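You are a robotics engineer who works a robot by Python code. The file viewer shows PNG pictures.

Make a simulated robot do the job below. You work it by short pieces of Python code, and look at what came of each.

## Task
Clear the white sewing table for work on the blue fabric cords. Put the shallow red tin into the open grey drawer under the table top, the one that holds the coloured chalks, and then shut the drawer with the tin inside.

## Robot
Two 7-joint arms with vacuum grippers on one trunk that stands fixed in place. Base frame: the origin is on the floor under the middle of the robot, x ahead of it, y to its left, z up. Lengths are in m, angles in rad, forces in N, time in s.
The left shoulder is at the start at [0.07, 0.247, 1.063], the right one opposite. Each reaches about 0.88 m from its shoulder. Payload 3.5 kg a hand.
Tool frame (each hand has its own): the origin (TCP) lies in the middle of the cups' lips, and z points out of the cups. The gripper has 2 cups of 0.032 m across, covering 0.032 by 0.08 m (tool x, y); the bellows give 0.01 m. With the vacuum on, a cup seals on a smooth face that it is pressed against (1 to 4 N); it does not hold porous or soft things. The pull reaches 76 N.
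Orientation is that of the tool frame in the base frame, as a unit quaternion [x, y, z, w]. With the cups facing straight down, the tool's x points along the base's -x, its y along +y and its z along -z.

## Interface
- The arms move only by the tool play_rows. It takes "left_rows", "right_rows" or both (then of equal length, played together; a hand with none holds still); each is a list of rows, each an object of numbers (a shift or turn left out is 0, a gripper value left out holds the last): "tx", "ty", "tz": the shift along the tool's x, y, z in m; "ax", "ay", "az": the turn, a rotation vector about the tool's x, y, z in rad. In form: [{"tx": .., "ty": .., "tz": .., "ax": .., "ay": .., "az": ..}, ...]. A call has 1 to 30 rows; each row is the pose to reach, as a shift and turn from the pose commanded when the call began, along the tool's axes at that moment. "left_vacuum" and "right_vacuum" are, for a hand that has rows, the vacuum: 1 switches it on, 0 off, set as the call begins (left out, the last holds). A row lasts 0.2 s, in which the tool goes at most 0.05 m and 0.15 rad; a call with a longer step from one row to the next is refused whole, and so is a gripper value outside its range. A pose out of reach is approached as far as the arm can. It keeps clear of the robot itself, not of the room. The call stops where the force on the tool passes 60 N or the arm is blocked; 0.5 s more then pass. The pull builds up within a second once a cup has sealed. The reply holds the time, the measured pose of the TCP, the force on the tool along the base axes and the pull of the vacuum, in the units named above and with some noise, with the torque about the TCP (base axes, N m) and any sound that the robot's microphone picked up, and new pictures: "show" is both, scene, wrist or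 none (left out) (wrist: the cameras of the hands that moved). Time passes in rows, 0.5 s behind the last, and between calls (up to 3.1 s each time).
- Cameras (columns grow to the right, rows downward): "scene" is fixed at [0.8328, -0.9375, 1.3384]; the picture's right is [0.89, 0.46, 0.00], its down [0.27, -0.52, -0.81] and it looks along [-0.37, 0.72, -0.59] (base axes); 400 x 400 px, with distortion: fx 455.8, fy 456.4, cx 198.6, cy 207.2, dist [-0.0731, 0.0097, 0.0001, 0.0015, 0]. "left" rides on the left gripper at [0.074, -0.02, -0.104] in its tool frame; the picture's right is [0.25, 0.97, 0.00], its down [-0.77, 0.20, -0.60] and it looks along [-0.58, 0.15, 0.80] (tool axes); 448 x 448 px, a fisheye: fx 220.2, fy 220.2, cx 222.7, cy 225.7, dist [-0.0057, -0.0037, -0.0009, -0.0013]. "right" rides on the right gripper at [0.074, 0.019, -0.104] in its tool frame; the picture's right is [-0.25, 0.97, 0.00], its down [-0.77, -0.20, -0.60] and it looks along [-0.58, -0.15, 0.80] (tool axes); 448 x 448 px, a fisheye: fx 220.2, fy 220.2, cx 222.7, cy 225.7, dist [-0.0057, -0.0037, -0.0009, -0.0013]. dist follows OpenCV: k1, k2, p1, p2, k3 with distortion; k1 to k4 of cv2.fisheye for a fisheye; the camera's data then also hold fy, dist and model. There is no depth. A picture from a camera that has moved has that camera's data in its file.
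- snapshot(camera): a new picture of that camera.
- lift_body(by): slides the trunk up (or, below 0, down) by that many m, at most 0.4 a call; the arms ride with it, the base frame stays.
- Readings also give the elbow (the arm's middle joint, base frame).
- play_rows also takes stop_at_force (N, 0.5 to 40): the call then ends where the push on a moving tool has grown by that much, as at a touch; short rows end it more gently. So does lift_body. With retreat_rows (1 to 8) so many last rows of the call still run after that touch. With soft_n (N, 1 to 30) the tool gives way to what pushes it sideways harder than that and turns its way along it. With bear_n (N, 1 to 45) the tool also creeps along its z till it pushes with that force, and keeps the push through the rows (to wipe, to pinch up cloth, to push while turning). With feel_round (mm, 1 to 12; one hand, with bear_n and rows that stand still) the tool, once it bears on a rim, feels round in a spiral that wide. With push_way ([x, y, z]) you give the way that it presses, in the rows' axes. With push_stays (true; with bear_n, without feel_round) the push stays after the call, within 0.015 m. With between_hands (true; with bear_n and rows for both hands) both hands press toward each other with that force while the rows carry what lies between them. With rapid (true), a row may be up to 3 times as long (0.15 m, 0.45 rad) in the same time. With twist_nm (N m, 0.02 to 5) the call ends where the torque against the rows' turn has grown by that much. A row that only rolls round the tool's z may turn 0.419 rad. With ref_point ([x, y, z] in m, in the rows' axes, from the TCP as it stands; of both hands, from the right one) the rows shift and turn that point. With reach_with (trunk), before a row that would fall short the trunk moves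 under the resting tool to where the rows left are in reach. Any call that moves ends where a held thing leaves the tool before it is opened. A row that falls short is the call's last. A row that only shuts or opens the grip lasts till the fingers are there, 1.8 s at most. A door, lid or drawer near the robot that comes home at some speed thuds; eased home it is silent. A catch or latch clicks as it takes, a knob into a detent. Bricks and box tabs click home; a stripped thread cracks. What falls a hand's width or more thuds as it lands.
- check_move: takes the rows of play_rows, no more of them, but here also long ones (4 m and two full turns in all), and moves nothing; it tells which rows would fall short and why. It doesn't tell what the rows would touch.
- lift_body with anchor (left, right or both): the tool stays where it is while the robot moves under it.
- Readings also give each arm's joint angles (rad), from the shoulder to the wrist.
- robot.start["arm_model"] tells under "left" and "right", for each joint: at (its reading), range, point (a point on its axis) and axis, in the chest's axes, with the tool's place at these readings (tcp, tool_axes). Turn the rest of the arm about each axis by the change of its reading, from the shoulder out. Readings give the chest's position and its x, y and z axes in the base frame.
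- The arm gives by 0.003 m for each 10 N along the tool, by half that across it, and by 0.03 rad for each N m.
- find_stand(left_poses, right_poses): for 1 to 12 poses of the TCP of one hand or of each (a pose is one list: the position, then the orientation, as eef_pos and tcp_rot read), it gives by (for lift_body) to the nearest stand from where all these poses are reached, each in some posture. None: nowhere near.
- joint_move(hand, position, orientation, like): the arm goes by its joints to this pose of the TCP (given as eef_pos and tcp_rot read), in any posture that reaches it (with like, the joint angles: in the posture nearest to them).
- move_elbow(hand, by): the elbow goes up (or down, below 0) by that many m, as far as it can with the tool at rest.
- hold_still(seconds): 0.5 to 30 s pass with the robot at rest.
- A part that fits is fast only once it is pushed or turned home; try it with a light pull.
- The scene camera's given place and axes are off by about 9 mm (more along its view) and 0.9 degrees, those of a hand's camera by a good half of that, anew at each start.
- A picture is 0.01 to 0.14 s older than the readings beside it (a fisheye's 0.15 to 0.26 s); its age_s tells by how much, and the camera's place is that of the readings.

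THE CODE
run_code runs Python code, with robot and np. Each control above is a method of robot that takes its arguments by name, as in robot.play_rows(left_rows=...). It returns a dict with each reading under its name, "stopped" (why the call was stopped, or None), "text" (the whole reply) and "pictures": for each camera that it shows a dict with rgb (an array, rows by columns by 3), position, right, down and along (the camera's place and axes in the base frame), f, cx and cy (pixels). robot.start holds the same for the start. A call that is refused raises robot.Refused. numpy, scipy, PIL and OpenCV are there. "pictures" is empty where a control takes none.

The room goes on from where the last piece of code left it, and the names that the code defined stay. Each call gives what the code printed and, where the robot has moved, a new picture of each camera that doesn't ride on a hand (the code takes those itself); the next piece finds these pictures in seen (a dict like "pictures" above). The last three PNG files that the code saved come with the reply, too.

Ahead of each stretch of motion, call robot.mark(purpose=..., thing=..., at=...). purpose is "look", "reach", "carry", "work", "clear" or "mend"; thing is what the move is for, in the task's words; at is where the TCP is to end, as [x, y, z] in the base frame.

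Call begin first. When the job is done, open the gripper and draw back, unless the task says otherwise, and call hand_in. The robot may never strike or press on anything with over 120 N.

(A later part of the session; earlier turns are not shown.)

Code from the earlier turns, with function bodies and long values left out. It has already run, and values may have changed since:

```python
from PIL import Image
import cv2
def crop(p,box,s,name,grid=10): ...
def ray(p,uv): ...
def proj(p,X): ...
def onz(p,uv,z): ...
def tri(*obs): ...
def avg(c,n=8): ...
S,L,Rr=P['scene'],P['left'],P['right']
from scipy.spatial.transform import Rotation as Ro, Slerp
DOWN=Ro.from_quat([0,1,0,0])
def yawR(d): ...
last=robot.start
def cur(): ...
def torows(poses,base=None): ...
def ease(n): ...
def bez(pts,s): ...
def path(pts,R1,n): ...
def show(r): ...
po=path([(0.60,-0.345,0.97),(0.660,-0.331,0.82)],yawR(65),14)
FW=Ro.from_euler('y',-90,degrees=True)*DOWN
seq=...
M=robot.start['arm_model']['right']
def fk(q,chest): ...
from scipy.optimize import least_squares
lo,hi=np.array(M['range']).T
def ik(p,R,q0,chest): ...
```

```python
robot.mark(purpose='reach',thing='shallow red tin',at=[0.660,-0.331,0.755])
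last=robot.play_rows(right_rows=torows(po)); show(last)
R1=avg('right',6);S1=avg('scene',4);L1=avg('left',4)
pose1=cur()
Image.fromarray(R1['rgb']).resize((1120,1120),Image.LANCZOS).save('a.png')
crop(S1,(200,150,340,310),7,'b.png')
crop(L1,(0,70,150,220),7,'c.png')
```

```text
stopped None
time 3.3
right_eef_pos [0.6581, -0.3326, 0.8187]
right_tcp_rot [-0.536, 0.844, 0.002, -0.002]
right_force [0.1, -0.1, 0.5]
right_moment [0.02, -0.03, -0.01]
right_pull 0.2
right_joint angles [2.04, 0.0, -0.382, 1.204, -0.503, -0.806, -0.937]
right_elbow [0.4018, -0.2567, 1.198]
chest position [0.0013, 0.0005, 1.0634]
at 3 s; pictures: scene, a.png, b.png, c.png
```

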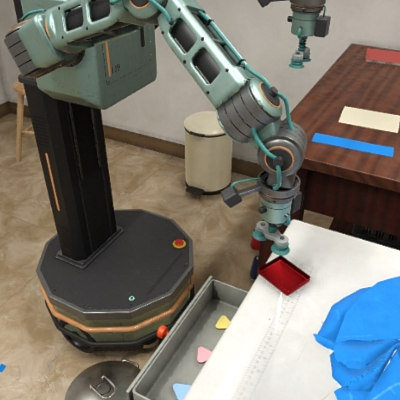

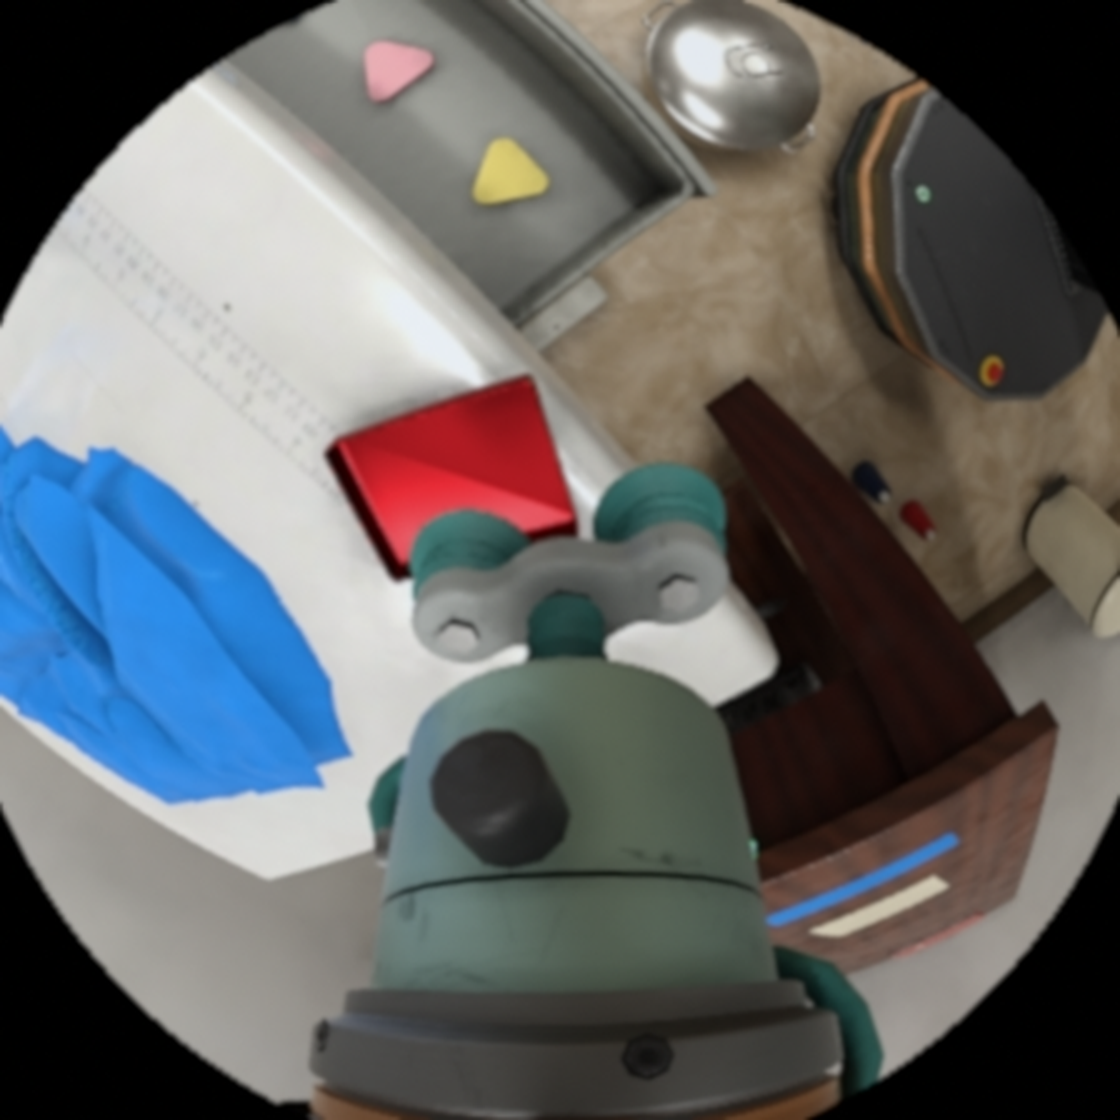

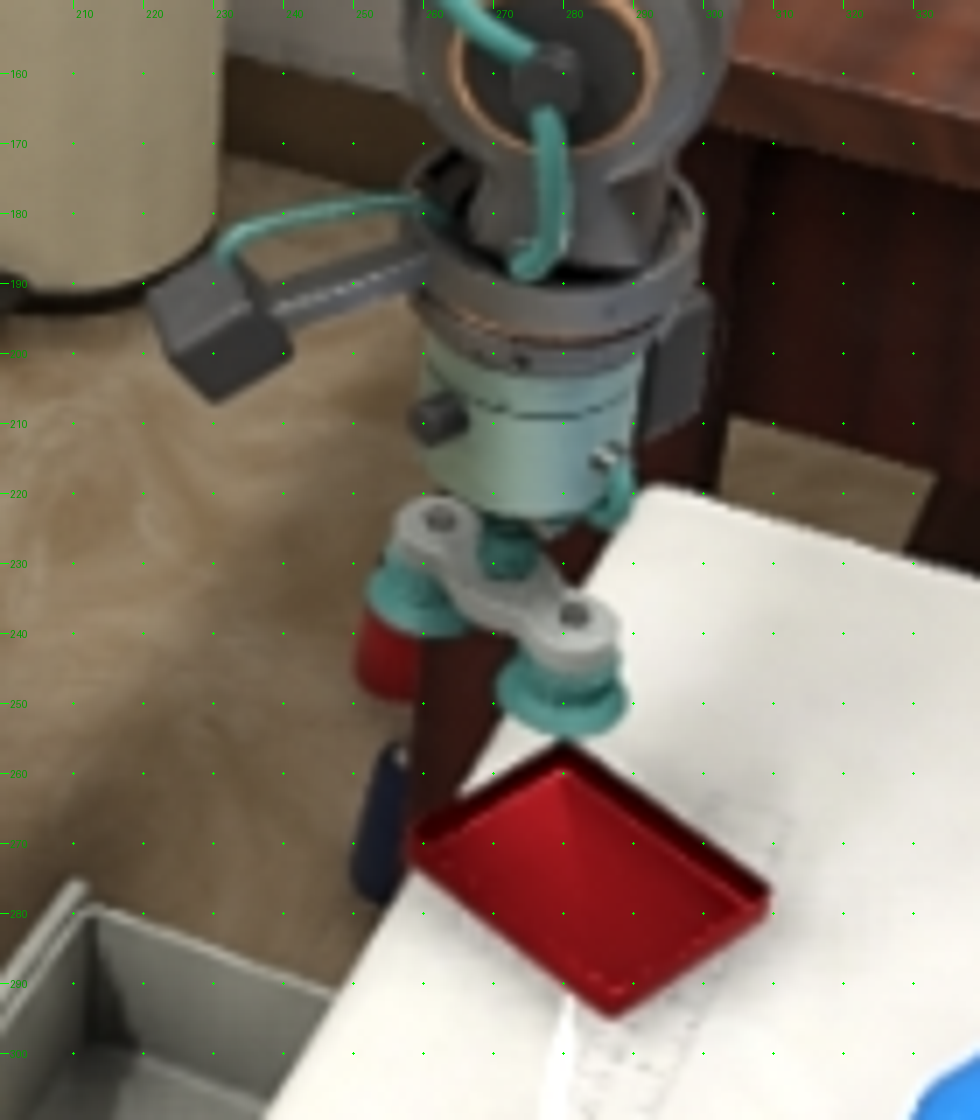

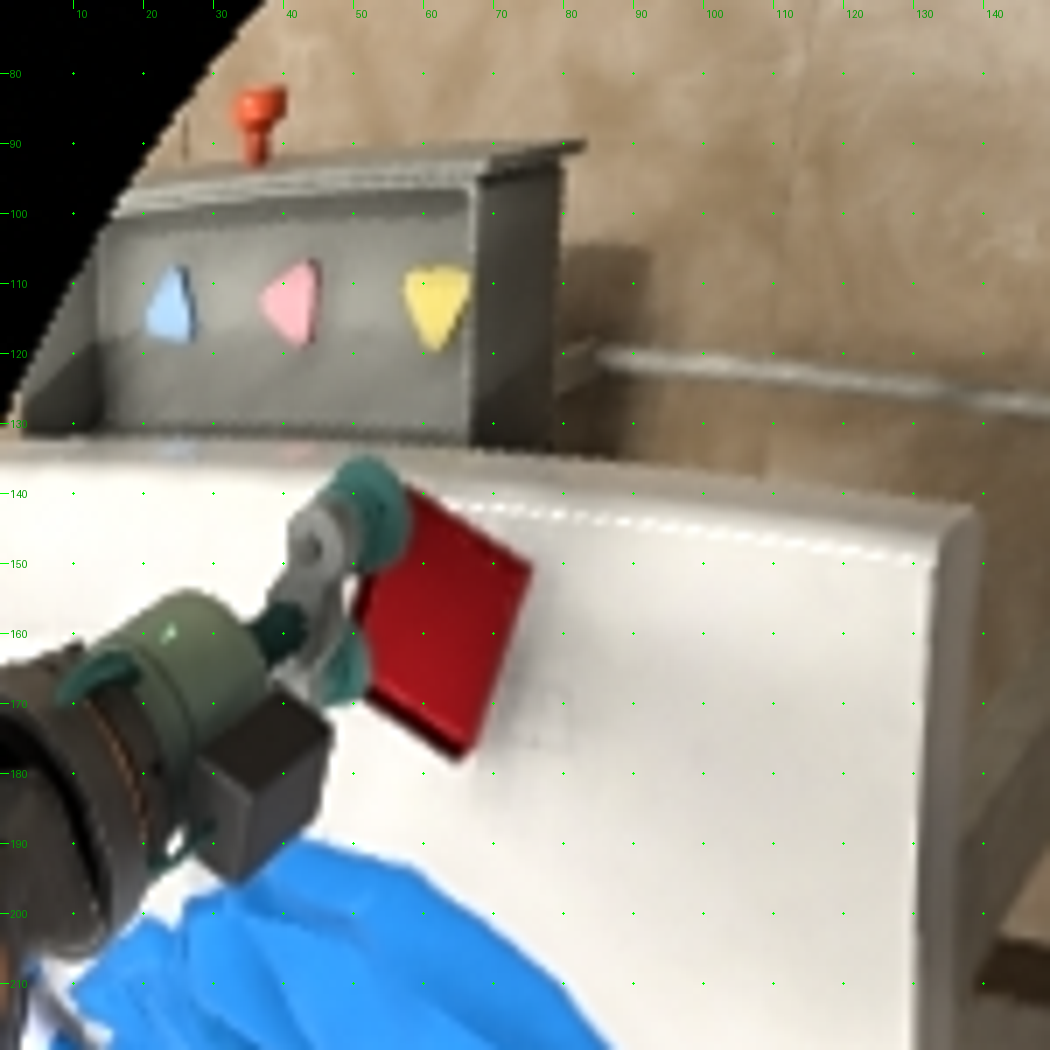

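```python
crop(R1,(120,135,250,245),9,'a.png')
crop(R1,(130,0,300,145),7,'b.png')
crop(R1,(150,175,320,295),7,'c.png')
```

```text
at 3 s; pictures: a.png, b.png, c.png
```

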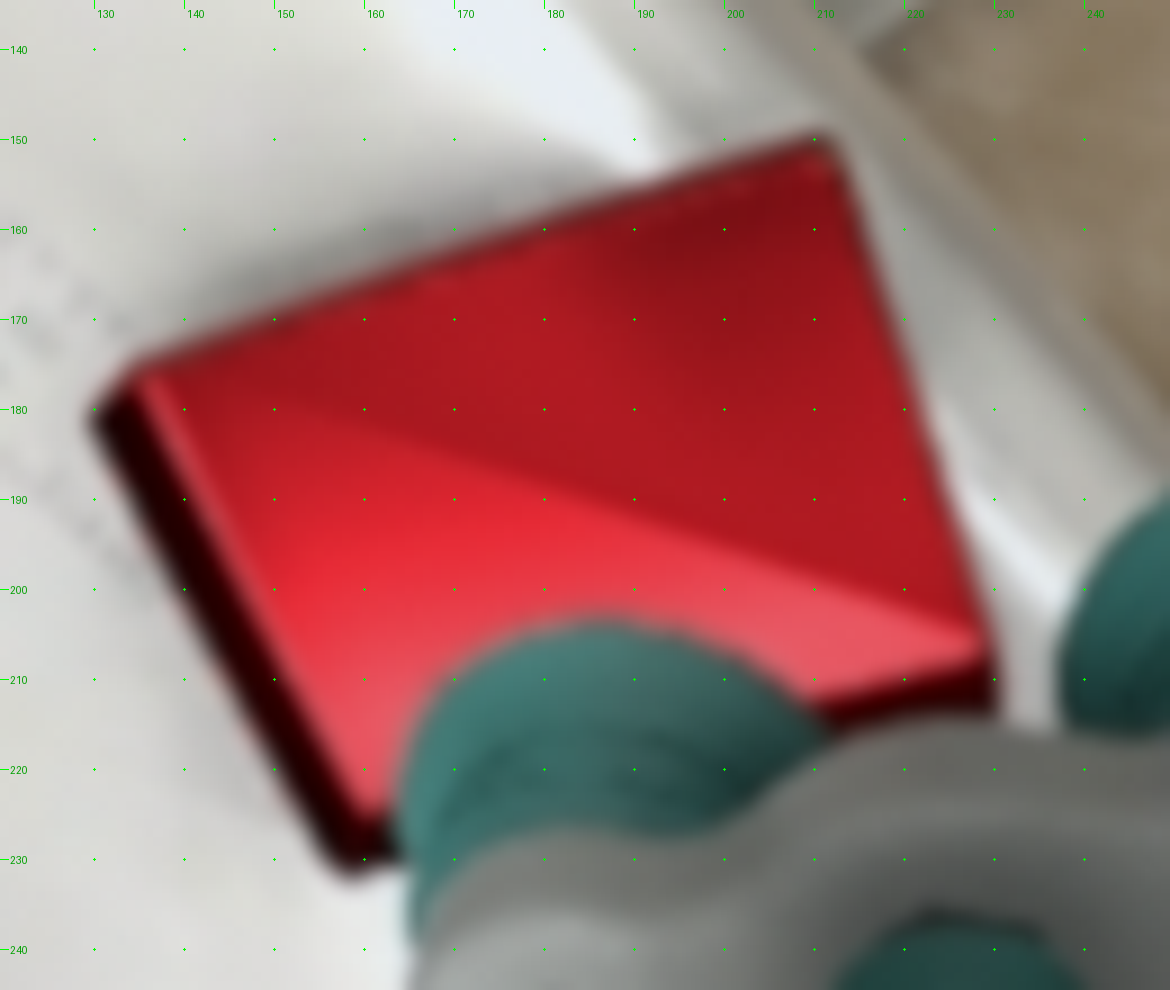

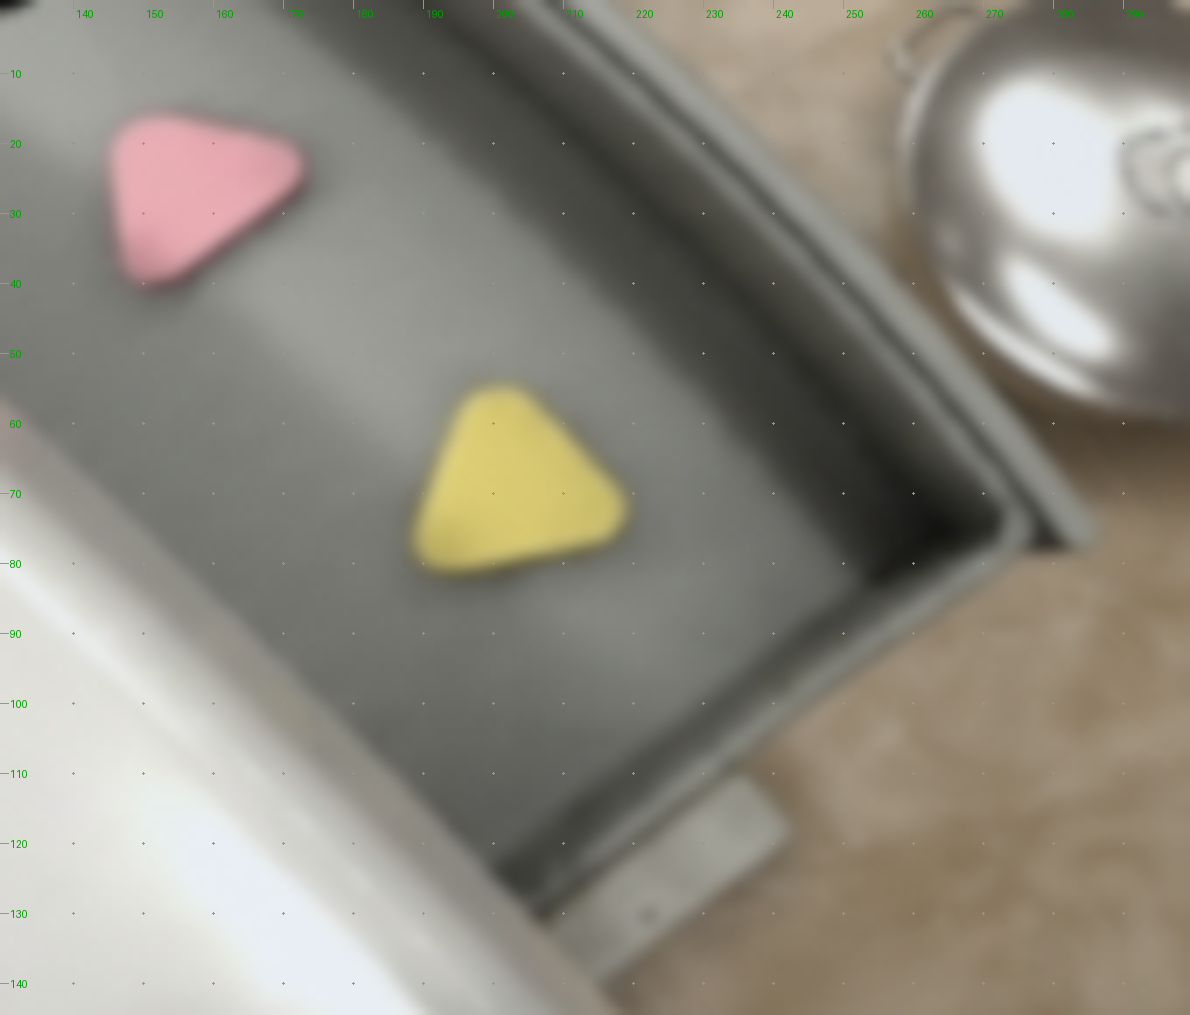

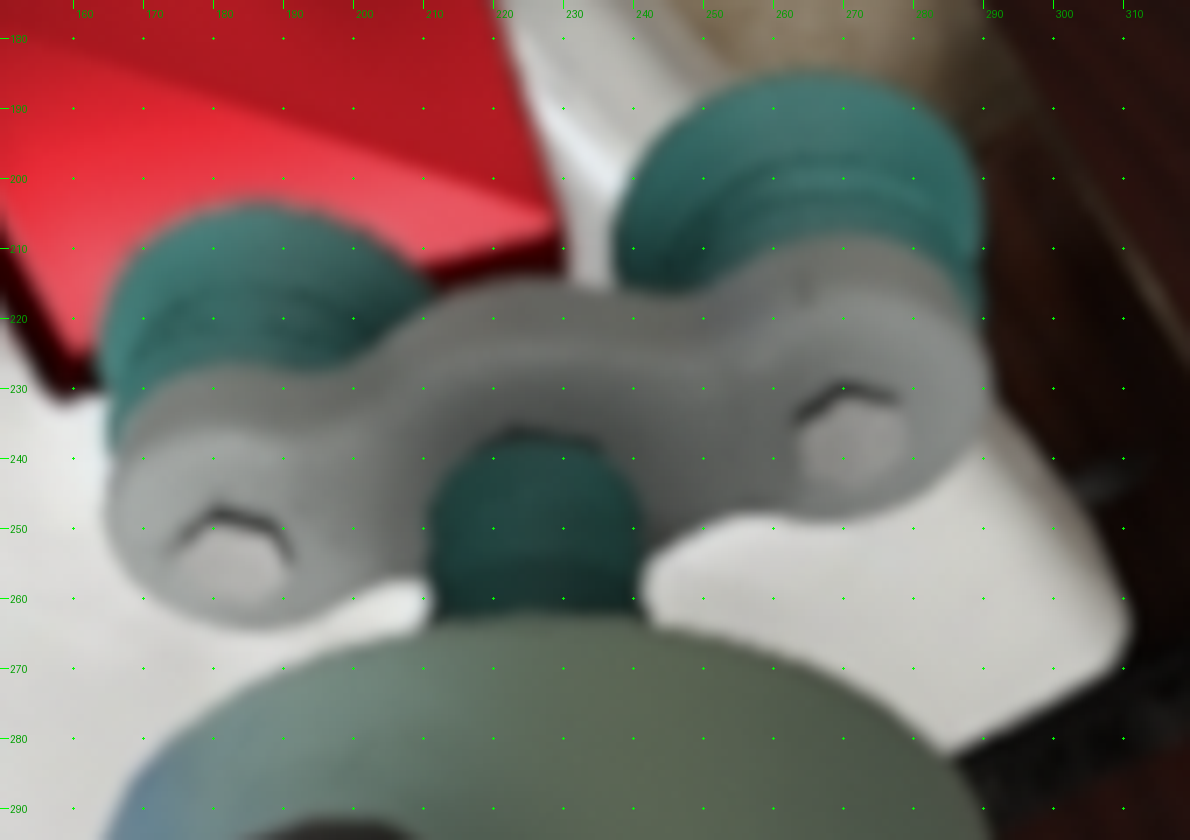

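```python
def adj(p,x):
    q=dict(p); B=np.array([p['right'],p['down'],p['along']]).T
    B2=B@Ro.from_rotvec(x[3:6]).as_matrix()
    q['position']=p['position']+B@x[:3]; q['right'],q['down'],q['along']=B2.T; return q
k=lambda u,v:(u*.448-.5,v*.448-.5); m=lambda u,v:(u/2.5-.5,v/2.5-.5)
V={'S':(S,0),'L':(L,1),'R0':(Rr,2),'R1':(R1,2)}
OB={'A':dict(S=(280,255),L=(75.5,151),R0=(295.5,262)),
'B':dict(S=(310,276.5),L=(65.5,179),R1=(157.5,233)),
'C':dict(S=(287,292),L=(47.5,166.5),R1=(128.5,181)),
'D':dict(S=(257.5,268.3),L=(55,140),R0=(272,260.5)),
'yellow':dict(S=(222.5,322.7),L=(61.9,112.3),R1=(202.3,69.7)),
'pink':dict(S=(202.7,353.8),L=(41.6,112.7),R1=(156.3,26.3)),
'blue':dict(S=(181,389),L=(24.3,114)),
'knob':dict(S=(161.5,331.5),L=(36.7,85)),
'fc':dict(S=(210.7,275.7),L=(68.7,93),R1=(285,77)),
'bc':dict(S=(212.5,279.5),L=(67,95.8),R1=(275.5,75)),
'fc2':dict(S=(127,391.3),R0=(145,238.5)),
'estop':dict(S=m(447,606),L=k(654,56),R0=k(777,101),R1=m(994,372)),
'led':dict(S=(131.3,298),L=k(476,8),R0=k(614,106),R1=m(923,193)),
'btc':dict(S=m(650,371),L=k(585,201),R1=m(1057,726)),
'spR':dict(S=(258.5,227.8),L=k(775,213),R0=k(888,186),R1=m(931,537)),
'spB':dict(S=(257.5,257.5),L=k(701,209),R0=k(838,211),R1=m(886,499)),
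'tabfar':dict(L=k(303,679),R0=k(726,745),R1=m(270,879)),
}
pr0=(np.array(robot.start['right_eef_pos']),Ro.from_quat(robot.start['right_tcp_rot']))
pl0=(np.array(robot.start['left_eef_pos']),Ro.from_quat(robot.start['left_tcp_rot']))
def toolpose(p,hand):
    # tool pose from averaged camera data
    s=1 if hand=='left' else -1
    Bt=np.array([[s*.2535,.9673,0],[-.7705,s*.2015,-.6047],[-.585,s*.1535,.7964]]).T
    B=np.array([p['right'],p['down'],p['along']]).T
    R=Ro.from_matrix(B@Bt.T); return p['position']-R.apply([.074,-s*.0195,-.104]),R
for p,h,q in [(Rr,'right',pr0),(L,'left',pl0),(R1,'right',pose1)]:
    a=toolpose(p,h);print(a[0].round(4),q[0],(a[1]*q[1].inv()).as_rotvec().round(4))
rs=[robot.snapshot(camera='right') for _ in range(6)]
print([r.get('right_eef_pos') for r in rs],[r['pictures']['right']['position'] for r in rs])
KN=[('S',pr0,-1,'b',(86,120.5)),('S',pr0,1,'b',(104.3,110)),('S',pl0,-1,'b',(297.2,52.2)),('S',pose1,-1,'b',(281.5,237)),('S',pose1,1,'b',(262.5,223.5)),
('S',pr0,-1,'c',(88.3,135)),('S',pl0,-1,'c',(295.7,64.9)),('S',pose1,-1,'c',(279.8,249)),
('L',pose1,1,'b',(44,148)),('L',pl0,-1,'b',k(395,553)),('L',pl0,1,'b',k(594,590)),('R1',pose1,-1,'b',(183,255)),('R1',pose1,1,'b',(271,238.3))]
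def solve():
    names=list(OB)
    X0=np.concatenate([tri(*[(V[v][0],uv) for v,uv in OB[n].items()])[0] for n in names])
    def f(x):
        C={v:adj(p,x[6*i:6*i+6]) for v,(p,i) in V.items()}; r=[]
        for j,n in enumerate(names):
            for v,uv in OB[n].items(): r+=list((proj(C[v],x[19+3*j:22+3*j])-uv)/.6)
        for v,(p,R),s,t,uv in KN:
            X=p+R.apply([0,s*.024,-x[18] if t=='b' else 0])
            sig=np.hypot(.5,.001*C[v]['f']/np.linalg.norm(X-C[v]['position']))
            r+=list((proj(C[v],X)-uv)/sig)
        r+=list(x[:6]/[.005,.005,.009,.009,.009,.009])+list(x[6:18]/([.003]*3+[.005]*3+[.003]*3+[.005]*3))+[(x[18]-.026)/.004]
        return np.array(r)
    s=least_squares(f,np.r_[np.zeros(18),.026,X0],loss='soft_l1',x_scale=.01)
    print(s.x[:19].round(4),np.sqrt(np.mean(s.fun**2)))
    PT={n:s.x[19+3*j:22+3*j] for j,n in enumerate(names)}
    for n in PT: print(n,PT[n].round(4))
    return s.x,PT
cx,PT=solve()
```

```text
[ 0.3498 -0.3989  0.9983] [ 0.3501 -0.3957  0.9973] [-0.0005  0.0013  0.0026]
[ 0.5822 -0.0121  1.0397] [ 0.5838 -0.0132  1.0399] [0.0004 0.0009 0.0008]
[ 0.6589 -0.3351  0.8196] [ 0.6581 -0.3326  0.8187] [ 0.0012 -0.0009  0.0017]
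[None, None, None, None, None, None] [array([ 0.6104, -0.3941,  0.9237]), array([ 0.6104, -0.3941,  0.9237]), array([ 0.6104, -0.3941,  0.9237]), array([ 0.6104, -0.3941,  0.9237]), array([ 0.6104, -0.3941,  0.9237]), array([ 0.6104, -0.3941,  0.9237])]
[ 0.0011 -0.001  -0.0101  0.0016 -0.0073 -0.0033 -0.0001 -0.0011 -0.0045
  0.0018 -0.0088  0.0061  0.0008  0.0029 -0.006   0.0002  0.0019  0.0081
  0.026 ] 0.5997018294958392
A [ 0.6719 -0.3036  0.7687]
B [ 0.7392 -0.3346  0.7702]
C [ 0.7154 -0.3886  0.7703]
D [ 0.6488 -0.3591  0.7707]
yellow [ 0.6124 -0.4207  0.6664]
pink [ 0.612  -0.5007  0.6666]
blue [ 0.6115 -0.5801  0.6675]
knob [ 0.5297 -0.506   0.6862]
fc [ 0.556  -0.3635  0.7147]
bc [ 0.5623 -0.3699  0.7128]
fc2 [ 0.5549 -0.6476  0.7131]
estop [0.1742 0.1501 0.2658]
led [ 0.1746 -0.1558  0.2605]
btc [0.4972 0.0251 0.7955]
spR [0.3428 0.5428 0.1188]
spB [0.4094 0.3755 0.1116]
tabfar [ 1.1924 -0.1742  0.7614]
at 3 s; pictures: none, as the robot has not moved
```

```python
from PIL import ImageDraw
def cal(p,c): 
    i={'scene':0,'left':1,'right':2}[c]; return adj(p,cx[6*i:6*i+6])
def overlay(p,polys,box,s,name):
    x0,y0,x1,y1=box
    im=Image.fromarray(p['rgb']).crop(box).resize(((x1-x0)*s,(y1-y0)*s),Image.BICUBIC);d=ImageDraw.Draw(im)
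    for pl in polys:
        d.line([tuple((proj(p,X)-[x0,y0]+.5)*s) for X in pl],fill=(0,255,0),width=1)
    im.save(name)
def cups(p,R): return [[np.array(p)+R.apply([.016*np.cos(a),s*.024+.016*np.sin(a),0]) for a in np.linspace(0,6.2832,30)] for s in (-1,1)]
G=np.array([0.6593,-0.3360,0.761]);RG=yawR(66)
cR=cal(R1,'right');cS=cal(S1,'scene');cL=cal(L1,'left')
pl=cups(G,RG)+cups(*pose1)+[[PT[n] for n in 'ABCDA']]
overlay(cR,pl,(110,120,320,280),5,'a.png');overlay(cS,pl,(230,210,330,310),10,'b.png')
print('edge S');[print(onz(cS,uv,.758).round(4)) for uv in [(289,222),(270,253),(247,291),(212,350),(184,398)]]
print('edge low R1');[print(onz(cR,uv,z).round(4)) for uv in [(130,56),(180,101),(218,144)] for z in (.72,.73)]
print('edge low L');[print(onz(cL,uv,z).round(4)) for uv in [(10,132),(60,133),(130,141)] for z in (.72,.73)]
print('edge low R0');[print(onz(cal(Rr,'right'),uv,z).round(4)) for uv in [(120,273),(170,265),(300,239.5),(338,230.5)] for z in (.72,.73)]
print('edge up R1');[print(onz(cR,uv,z).round(4)) for uv in [(130,66),(180,111),(205,139)] for z in (.756,)]
print('inner front');[print(onz(cR,uv,.713).round(4)) for uv in [(204,0),(240,37),(273,73)]]
print('chalk');[print(onz(cR,uv,.667).round(4)) for uv in [(201,54.5),(219,72),(189,80),(146,17),(173.5,23),(150,41)]]
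print('floor corner',[onz(cS,(212,299),z).round(4) for z in (.655,.66,.665)])
```

```text
edge S
[ 0.6505 -0.1836  0.758 ]
[ 0.6497 -0.2946  0.758 ]
[ 0.6495 -0.4078  0.758 ]
[ 0.6505 -0.5479  0.758 ]
[ 0.652  -0.6392  0.758 ]
edge low R1
[ 0.6487 -0.4756  0.72  ]
[ 0.6468 -0.4717  0.73  ]
[ 0.647  -0.4064  0.72  ]
[ 0.6452 -0.4059  0.73  ]
[ 0.649  -0.3503  0.72  ]
[ 0.6471 -0.3524  0.73  ]
edge low L
[ 0.6509 -0.593   0.72  ]
[ 0.6475 -0.5799  0.73  ]
[ 0.6506 -0.384   0.72  ]
[ 0.6472 -0.3758  0.73  ]
[ 0.6525 -0.1941  0.72  ]
[ 0.649  -0.1903  0.73  ]
edge low R0
[ 0.651  -0.7912  0.72  ]
[ 0.6413 -0.7806  0.73  ]
[ 0.6507 -0.621   0.72  ]
[ 0.641  -0.6148  0.73  ]
[ 0.6514 -0.2806  0.72  ]
[ 0.6417 -0.2831  0.73  ]
[ 0.6512 -0.1771  0.72  ]
[ 0.6415 -0.1822  0.73  ]
edge up R1
[ 0.6477 -0.4554  0.756 ]
[ 0.6461 -0.3985  0.756 ]
[ 0.6472 -0.368   0.756 ]
inner front
[ 0.562  -0.4727  0.713 ]
[ 0.5644 -0.4197  0.713 ]
[ 0.5629 -0.3729  0.713 ]
chalk
[ 0.6017 -0.4355  0.667 ]
[ 0.6009 -0.4059  0.667 ]
[ 0.632  -0.4211  0.667 ]
[ 0.6116 -0.5203  0.667 ]
[ 0.5966 -0.4885  0.667 ]
[ 0.6301 -0.4911  0.667 ]
floor corner [array([ 0.5623, -0.3672,  0.655 ]), array([ 0.5643, -0.3714,  0.66  ]), array([ 0.5663, -0.3756,  0.665 ])]
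at 3 s; pictures: a.png, b.png
```

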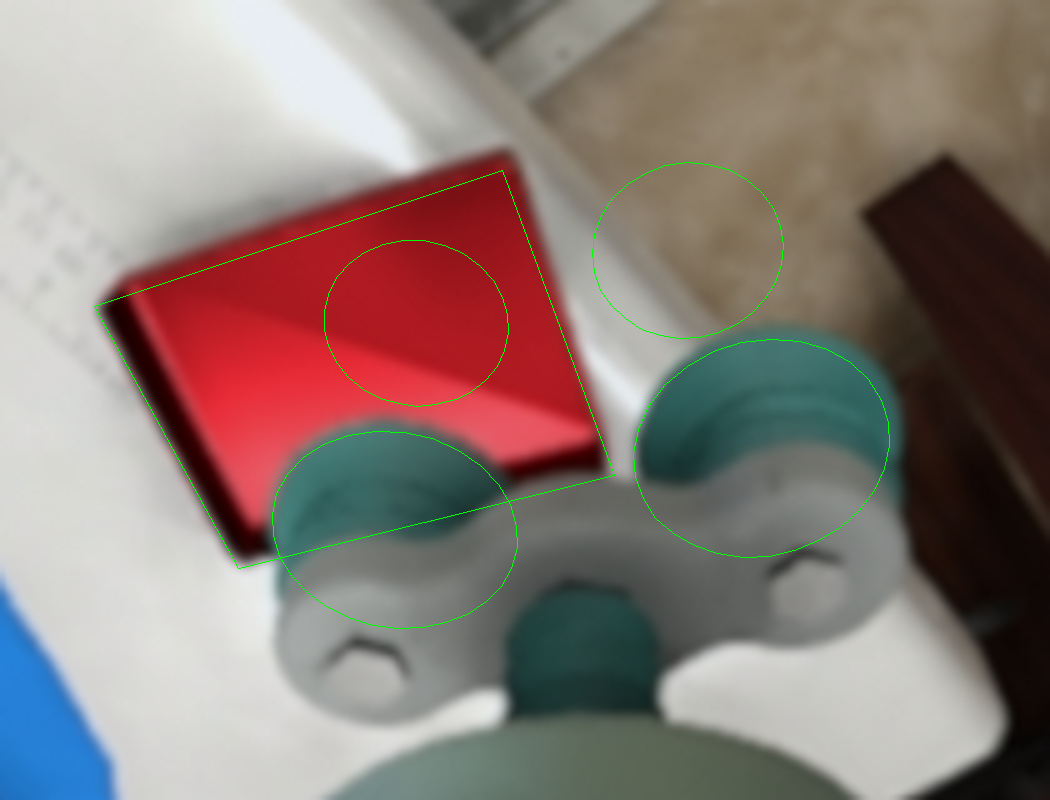

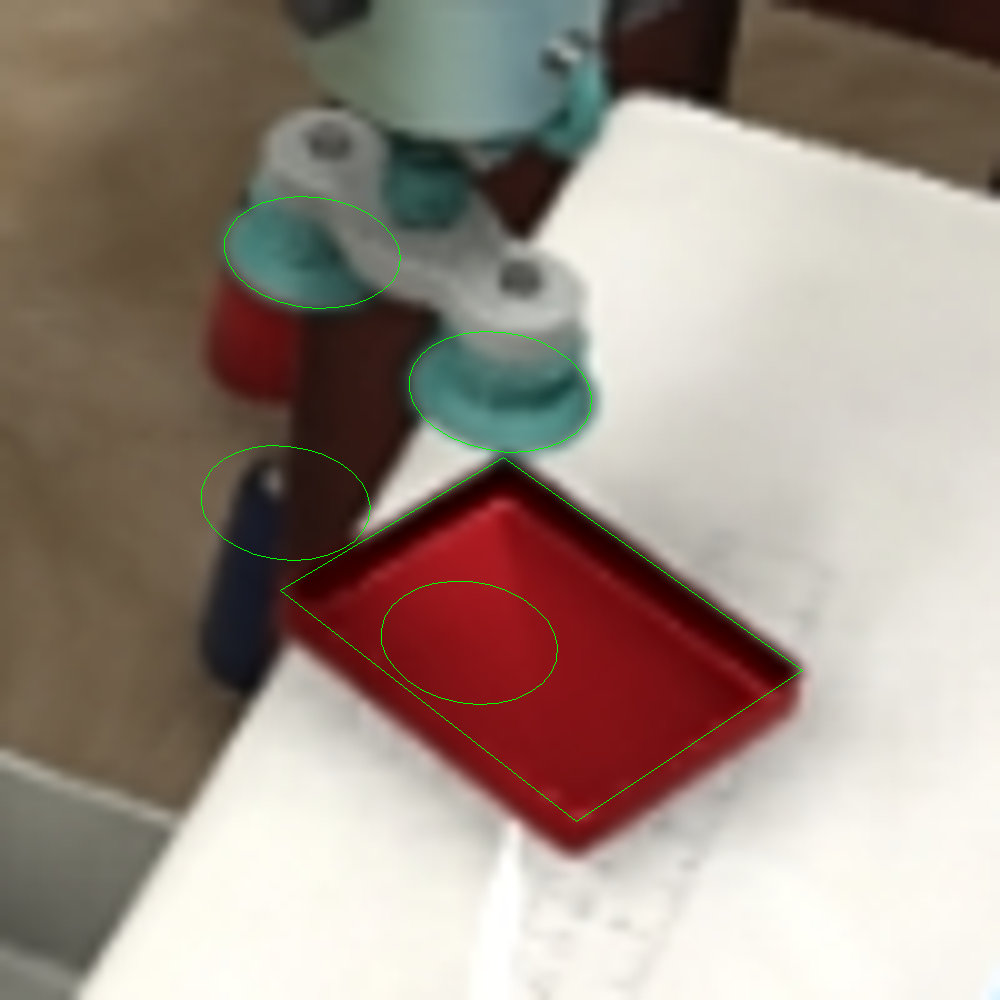

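```python
G=np.array([0.6590,-0.3367,0.756])
p0,R0=cur()
po=[]
for z,w in [(0.807,.4),(0.793,.8),(0.78,1),(0.772,1),(0.767,1),(0.764,1),(0.762,1),(0.760,1),(0.758,1),(0.756,1),(0.754,1),(0.752,1)]:
    p=p0+(G-p0)*w;p[2]=z;po.append((p,Slerp([0,1],Ro.concatenate([R0,RG]))(w)))
robot.mark(purpose='reach',thing='shallow red tin',at=[0.659,-0.3367,0.760])
last=robot.play_rows(right_rows=torows(po),right_vacuum=1,stop_at_force=3); print(last['text'])
R2=avg('right',3);S2=avg('scene',3)
crop(R2,(80,100,340,320),4,'a.png',20)
crop(S2,(200,180,340,320),7,'b.png')
```

```text
time: 6.7
left_eef_pos: [0.5837, -0.0131, 1.0399]
left_tcp_rot: [0.0, 1.0, 0.0, 0.0]
left_force: [-0.2, -0.1, -0.5]
left_moment: [-0.01, 0.01, 0.02]
left_pull: 0.0
left_joint angles: [2.47, -0.251, 0.534, 1.216, 0.424, -1.199, 0.169]
left_elbow: [0.3019, 0.1449, 1.3132]
right_eef_pos: [0.6603, -0.3373, 0.7632]
right_tcp_rot: [-0.548, 0.837, -0.01, 0.007]
right_force: [-0.2, 0.2, -0.2]
right_moment: [-0.3, -0.64, 0.04]
right_pull: 37.5
right_joint angles: [1.932, -0.003, -0.393, 1.178, -0.478, -0.696, -0.972]
right_elbow: [0.4147, -0.2606, 1.159]
right joints allow a turn about the tool's z of: [5.411, -2.793]
trunk travel left (down, up): [-0.558, 0.282]
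chest position: [0.001, 0.0007, 1.0633]
chest axes: [[1.0, 0.0, 0.0], [0.0, 1.0, -0.0001], [0.0, 0.0001, 1.0]]
stopped in row 9 (right hand): the force on the tool changed by as much as was asked; the commanded pose now lies on the row's line, as far along as the tool got
at 7 s; pictures: scene, a.png, b.png
```

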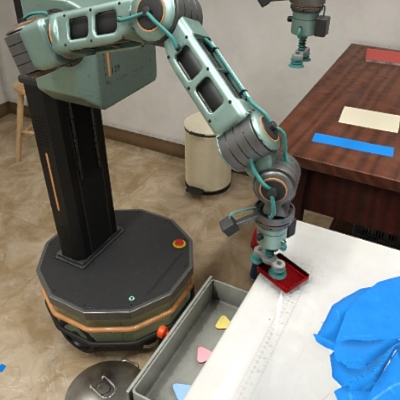

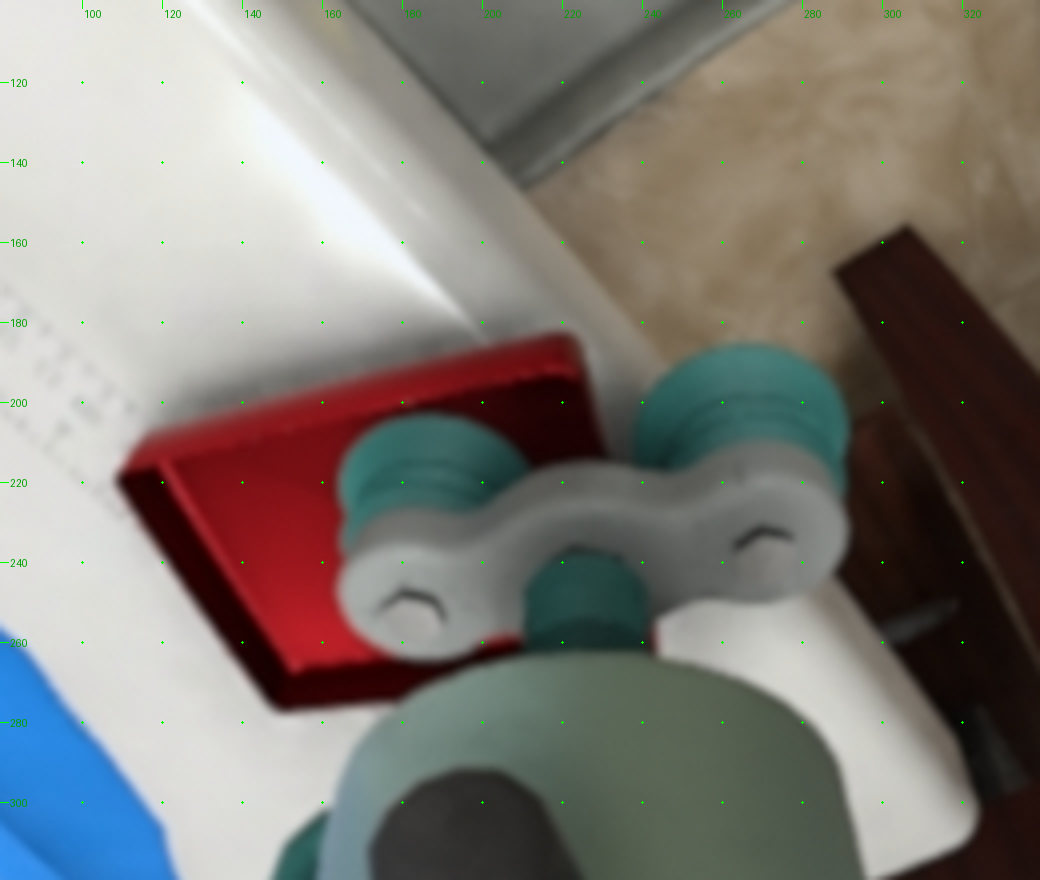

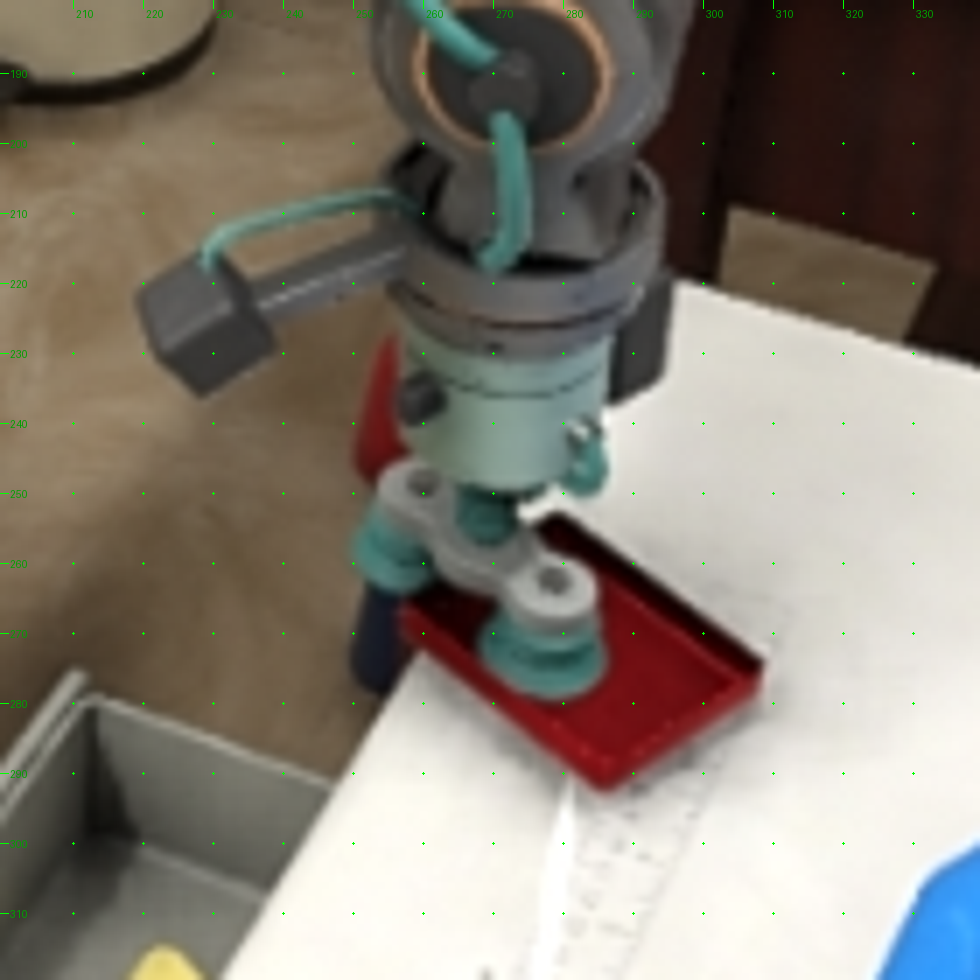

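```python
pose2=cur()
L2=avg('left',3)
crop(L2,(10,110,110,210),10,'a.png')
crop(R2,(100,170,260,290),7,'b.png')
crop(S2,(240,225,320,305),12,'c.png')
print('B',tri((cal(S2,'scene'),(309,274.3)),(cal(R2,'right'),(148.5,278))))
print('C',tri((cal(S2,'scene'),(286,289.6)),(cal(R2,'right'),(108,219))))
print('D',tri((cal(S2,'scene'),(256.5,266)),(cal(R2,'right'),(225,191))))
```

```text
B (array([ 0.737 , -0.3339,  0.7738]), [0.0001, 0.0001])
C (array([ 0.713 , -0.3877,  0.774 ]), [0.0006, 0.0006])
D (array([ 0.6451, -0.3553,  0.7724]), [0.0002, 0.0002])
at 7 s; pictures: a.png, b.png, c.png
```

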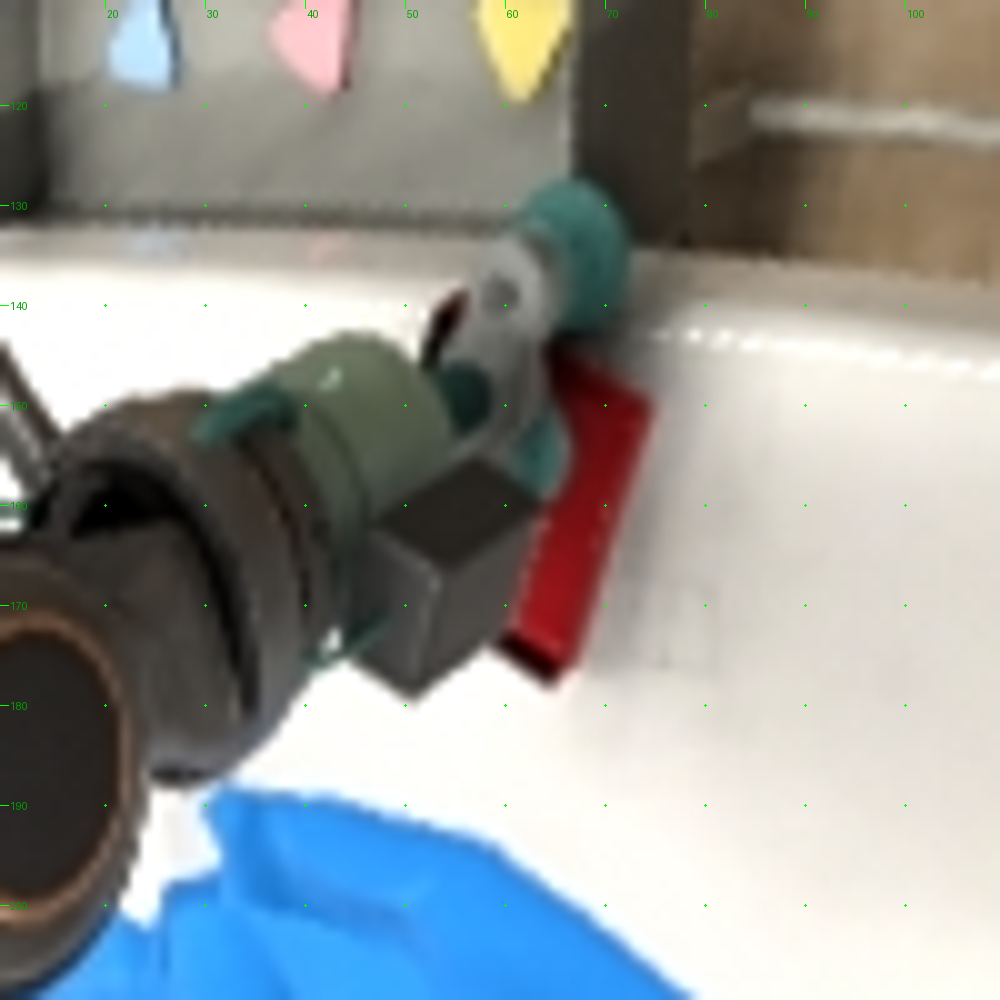

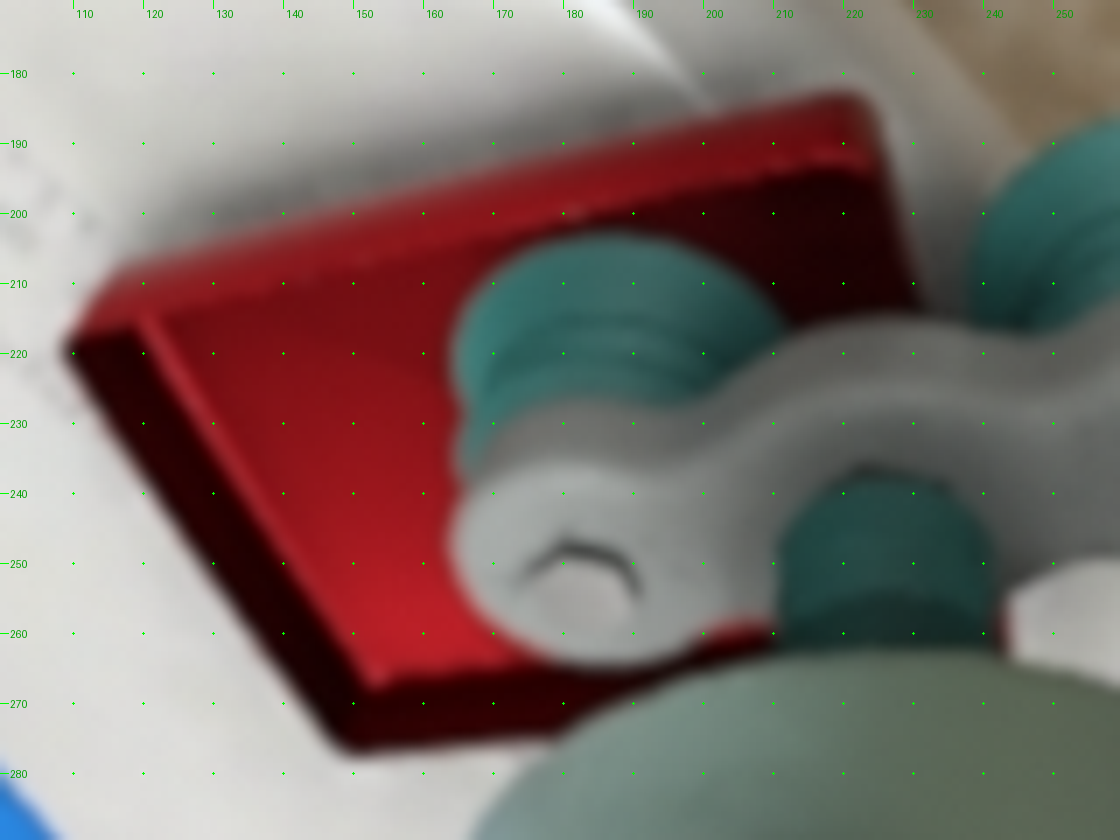

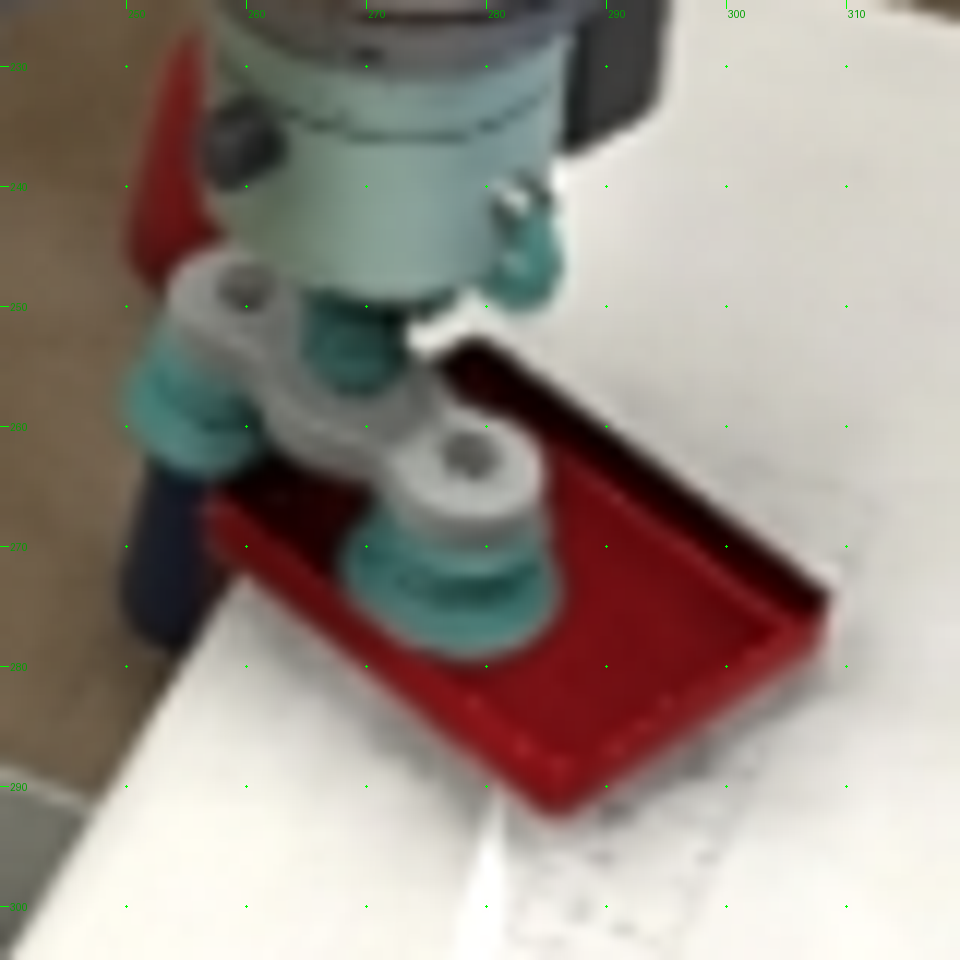

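```python
def intool(X,pose): return pose[1].inv().apply(np.array(X)-pose[0])
for n,X in [('B',(0.737,-0.3339,0.7738)),('C',(0.713,-0.3877,0.774)),('D',(0.6451,-0.3553,0.7724))]: print(n,intool(X,pose2).round(4))
# valve box fit: corners at tool (-a, +-b, -z0/-z1)
cS0=cal(S,'scene')
ob=[(cS0,pr0,-1,1,(107.5,83)),(cS0,pr0,1,1,(118.5,77.7)),(cS0,pr0,-1,0,(109,103.5)),(cS0,pr0,1,0,(120.3,98)),
(cS0,pl0,-1,1,(326,19)),(cS0,pl0,1,1,(329.8,15.7)),(cS0,pl0,-1,0,(323.7,36.7)),(cS0,pl0,1,0,(327.5,33)),
(cal(L2,'left'),pose2,-1,1,(50.7,179.3)),(cal(L2,'left'),pose2,1,1,(53,166.5)),(cal(L2,'left'),pose2,1,0,(63.7,159.5)),
(cL,pose1,-1,1,(33.5,196)),(cL,pose1,1,1,(35,183)),(cL,pose1,1,0,(47,174.3)),(cL,pose1,-1,0,(45,186))]
f=lambda x:np.concatenate([proj(c,p[0]+p[1].apply([-x[0],s*x[1],-x[2+t]]))-uv for c,p,s,t,uv in ob])
s=least_squares(f,[.047,.015,.058,.095]);print(s.x.round(4),np.abs(s.fun).max())
hsv=cv2.cvtColor(R1['rgb'],cv2.COLOR_RGB2HSV)
CH=[]
for box,th in [((185,50,222,86),70),((140,12,177,44),38)]:
    mk=np.zeros((448,448),np.uint8);x0,y0,x1,y1=box;mk[y0:y1,x0:x1]=hsv[y0:y1,x0:x1,1]>th
    mk=cv2.erode(mk,np.ones((3,3),np.uint8))
    vs,us=np.nonzero(mk);pts=np.array([onz(cR,(u,v),.6665)[:2] for u,v in zip(us,vs)]);CH.append(pts);print(pts.min(0).round(4),pts.max(0).round(4),pts.mean(0).round(4))
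allc=np.vstack(CH)
from scipy.spatial import ConvexHull
def margin(x,y,psi,tin=(-.0345,.025,-.069,.005)):
    R=yawR(psi);q=R.inv().apply(np.c_[allc-[x,y],np.zeros(len(allc))])[:,:2]
    q=q[(q[:,0]>tin[0]+.002)&(q[:,0]<tin[1]-.002)&(q[:,1]>tin[2]+.002)&(q[:,1]<tin[3]-.002)]
    h=ConvexHull(q);c=np.array([(tin[0]+tin[1])/2,(tin[2]+tin[3])/2,1]);return -(h.equations@c).max()
for psi in (0,10,20,30):
    print(psi,[(round(y,3),round(1000*margin(.593,y,psi))) for y in map(float,np.arange(-.41,-.485,-.005))])
```

```text
B [-0.0338 -0.0692 -0.0089]
C [ 0.0251 -0.0687 -0.0091]
D [ 0.0226  0.0065 -0.0094]
[0.0455 0.0138 0.062  0.0957] 1.5835010543396493
[ 0.601  -0.4355] [ 0.6296 -0.4052] [ 0.6126 -0.4201]
[ 0.5974 -0.5155] [ 0.6284 -0.4872] [ 0.6125 -0.4991]
0 [(-0.41, -9), (-0.415, -14), (-0.42, -18), (-0.425, -2), (-0.43, -2), (-0.435, -2), (-0.44, -16), (-0.445, -11), (-0.45, -6), (-0.455, -2), (-0.46, 0), (-0.465, -1), (-0.47, -2), (-0.475, -5), (-0.48, -7), (-0.485, -9)]
10 [(-0.41, -6), (-0.415, -11), (-0.42, -15), (-0.425, 4), (-0.43, 4), (-0.435, 4), (-0.44, 3), (-0.445, -12), (-0.45, -7), (-0.455, -2), (-0.46, 3), (-0.465, 5), (-0.47, 3), (-0.475, 1), (-0.48, -1), (-0.485, -4)]
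20 [(-0.41, -3), (-0.415, -8), (-0.42, 8), (-0.425, 9), (-0.43, 9), (-0.435, 9), (-0.44, 9), (-0.445, -14), (-0.45, -9), (-0.455, -4), (-0.46, 1), (-0.465, 6), (-0.47, 9), (-0.475, 7), (-0.48, 4), (-0.485, 1)]
30 [(-0.41, -2), (-0.415, -7), (-0.42, 9), (-0.425, 10), (-0.43, 12), (-0.435, 13), (-0.44, 13), (-0.445, 12), (-0.45, -12), (-0.455, -7), (-0.46, -2), (-0.465, 3), (-0.47, 7), (-0.475, 11), (-0.48, 7), (-0.485, 4)]
at 7 s; pictures: none, as the robot has not moved
```

```python
cmd=(np.array([0.6603,-0.3373,0.7622]),RG)
def path(pts,R1,n,base,rs=(0,1)):
    p0,R0=base; sl=Slerp([0,1],Ro.concatenate([R0,R1]))
    return [(bez([p0]+list(pts),s),sl(float(np.clip((s-rs[0])/(rs[1]-rs[0]),0,1)))) for s in ease(n)]
T=np.array([0.594,-0.431,0.770])
po=path([(0.660,-0.338,0.825),(0.596,-0.428,0.82),T],yawR(8),16,cmd,(0.06,1))
rows=torows(po,cmd)
print(robot.check_move(right_rows=rows)['text'])
robot.mark(purpose='carry',thing='shallow red tin',at=[0.594,-0.431,0.668])
last=robot.play_rows(right_rows=rows); show(last); cmd=po[-1]
R3=avg('right',4);S3=avg('scene',4);L3=avg('left',4);pose3=cur()
crop(R3,(60,100,340,320),4,'a.png',20)
crop(S3,(150,220,280,350),8,'b.png')
crop(L3,(0,70,110,180),9,'c.png')
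```

```text
every row is in reach
stopped None
time 10.4
right_eef_pos [0.5948, -0.4315, 0.7719]
right_tcp_rot [-0.072, 0.997, 0.0, 0.002]
right_force [-0.5, 0.7, 0.9]
right_moment [-0.66, -0.06, 0.05]
right_pull 37.8
right_joint angles [2.077, 0.209, -0.319, 1.417, -0.229, -0.642, -0.342]
right_elbow [0.3879, -0.3312, 1.2043]
chest position [0.0011, 0.0008, 1.0634]
at 10 s; pictures: scene, a.png, b.png, c.png
```

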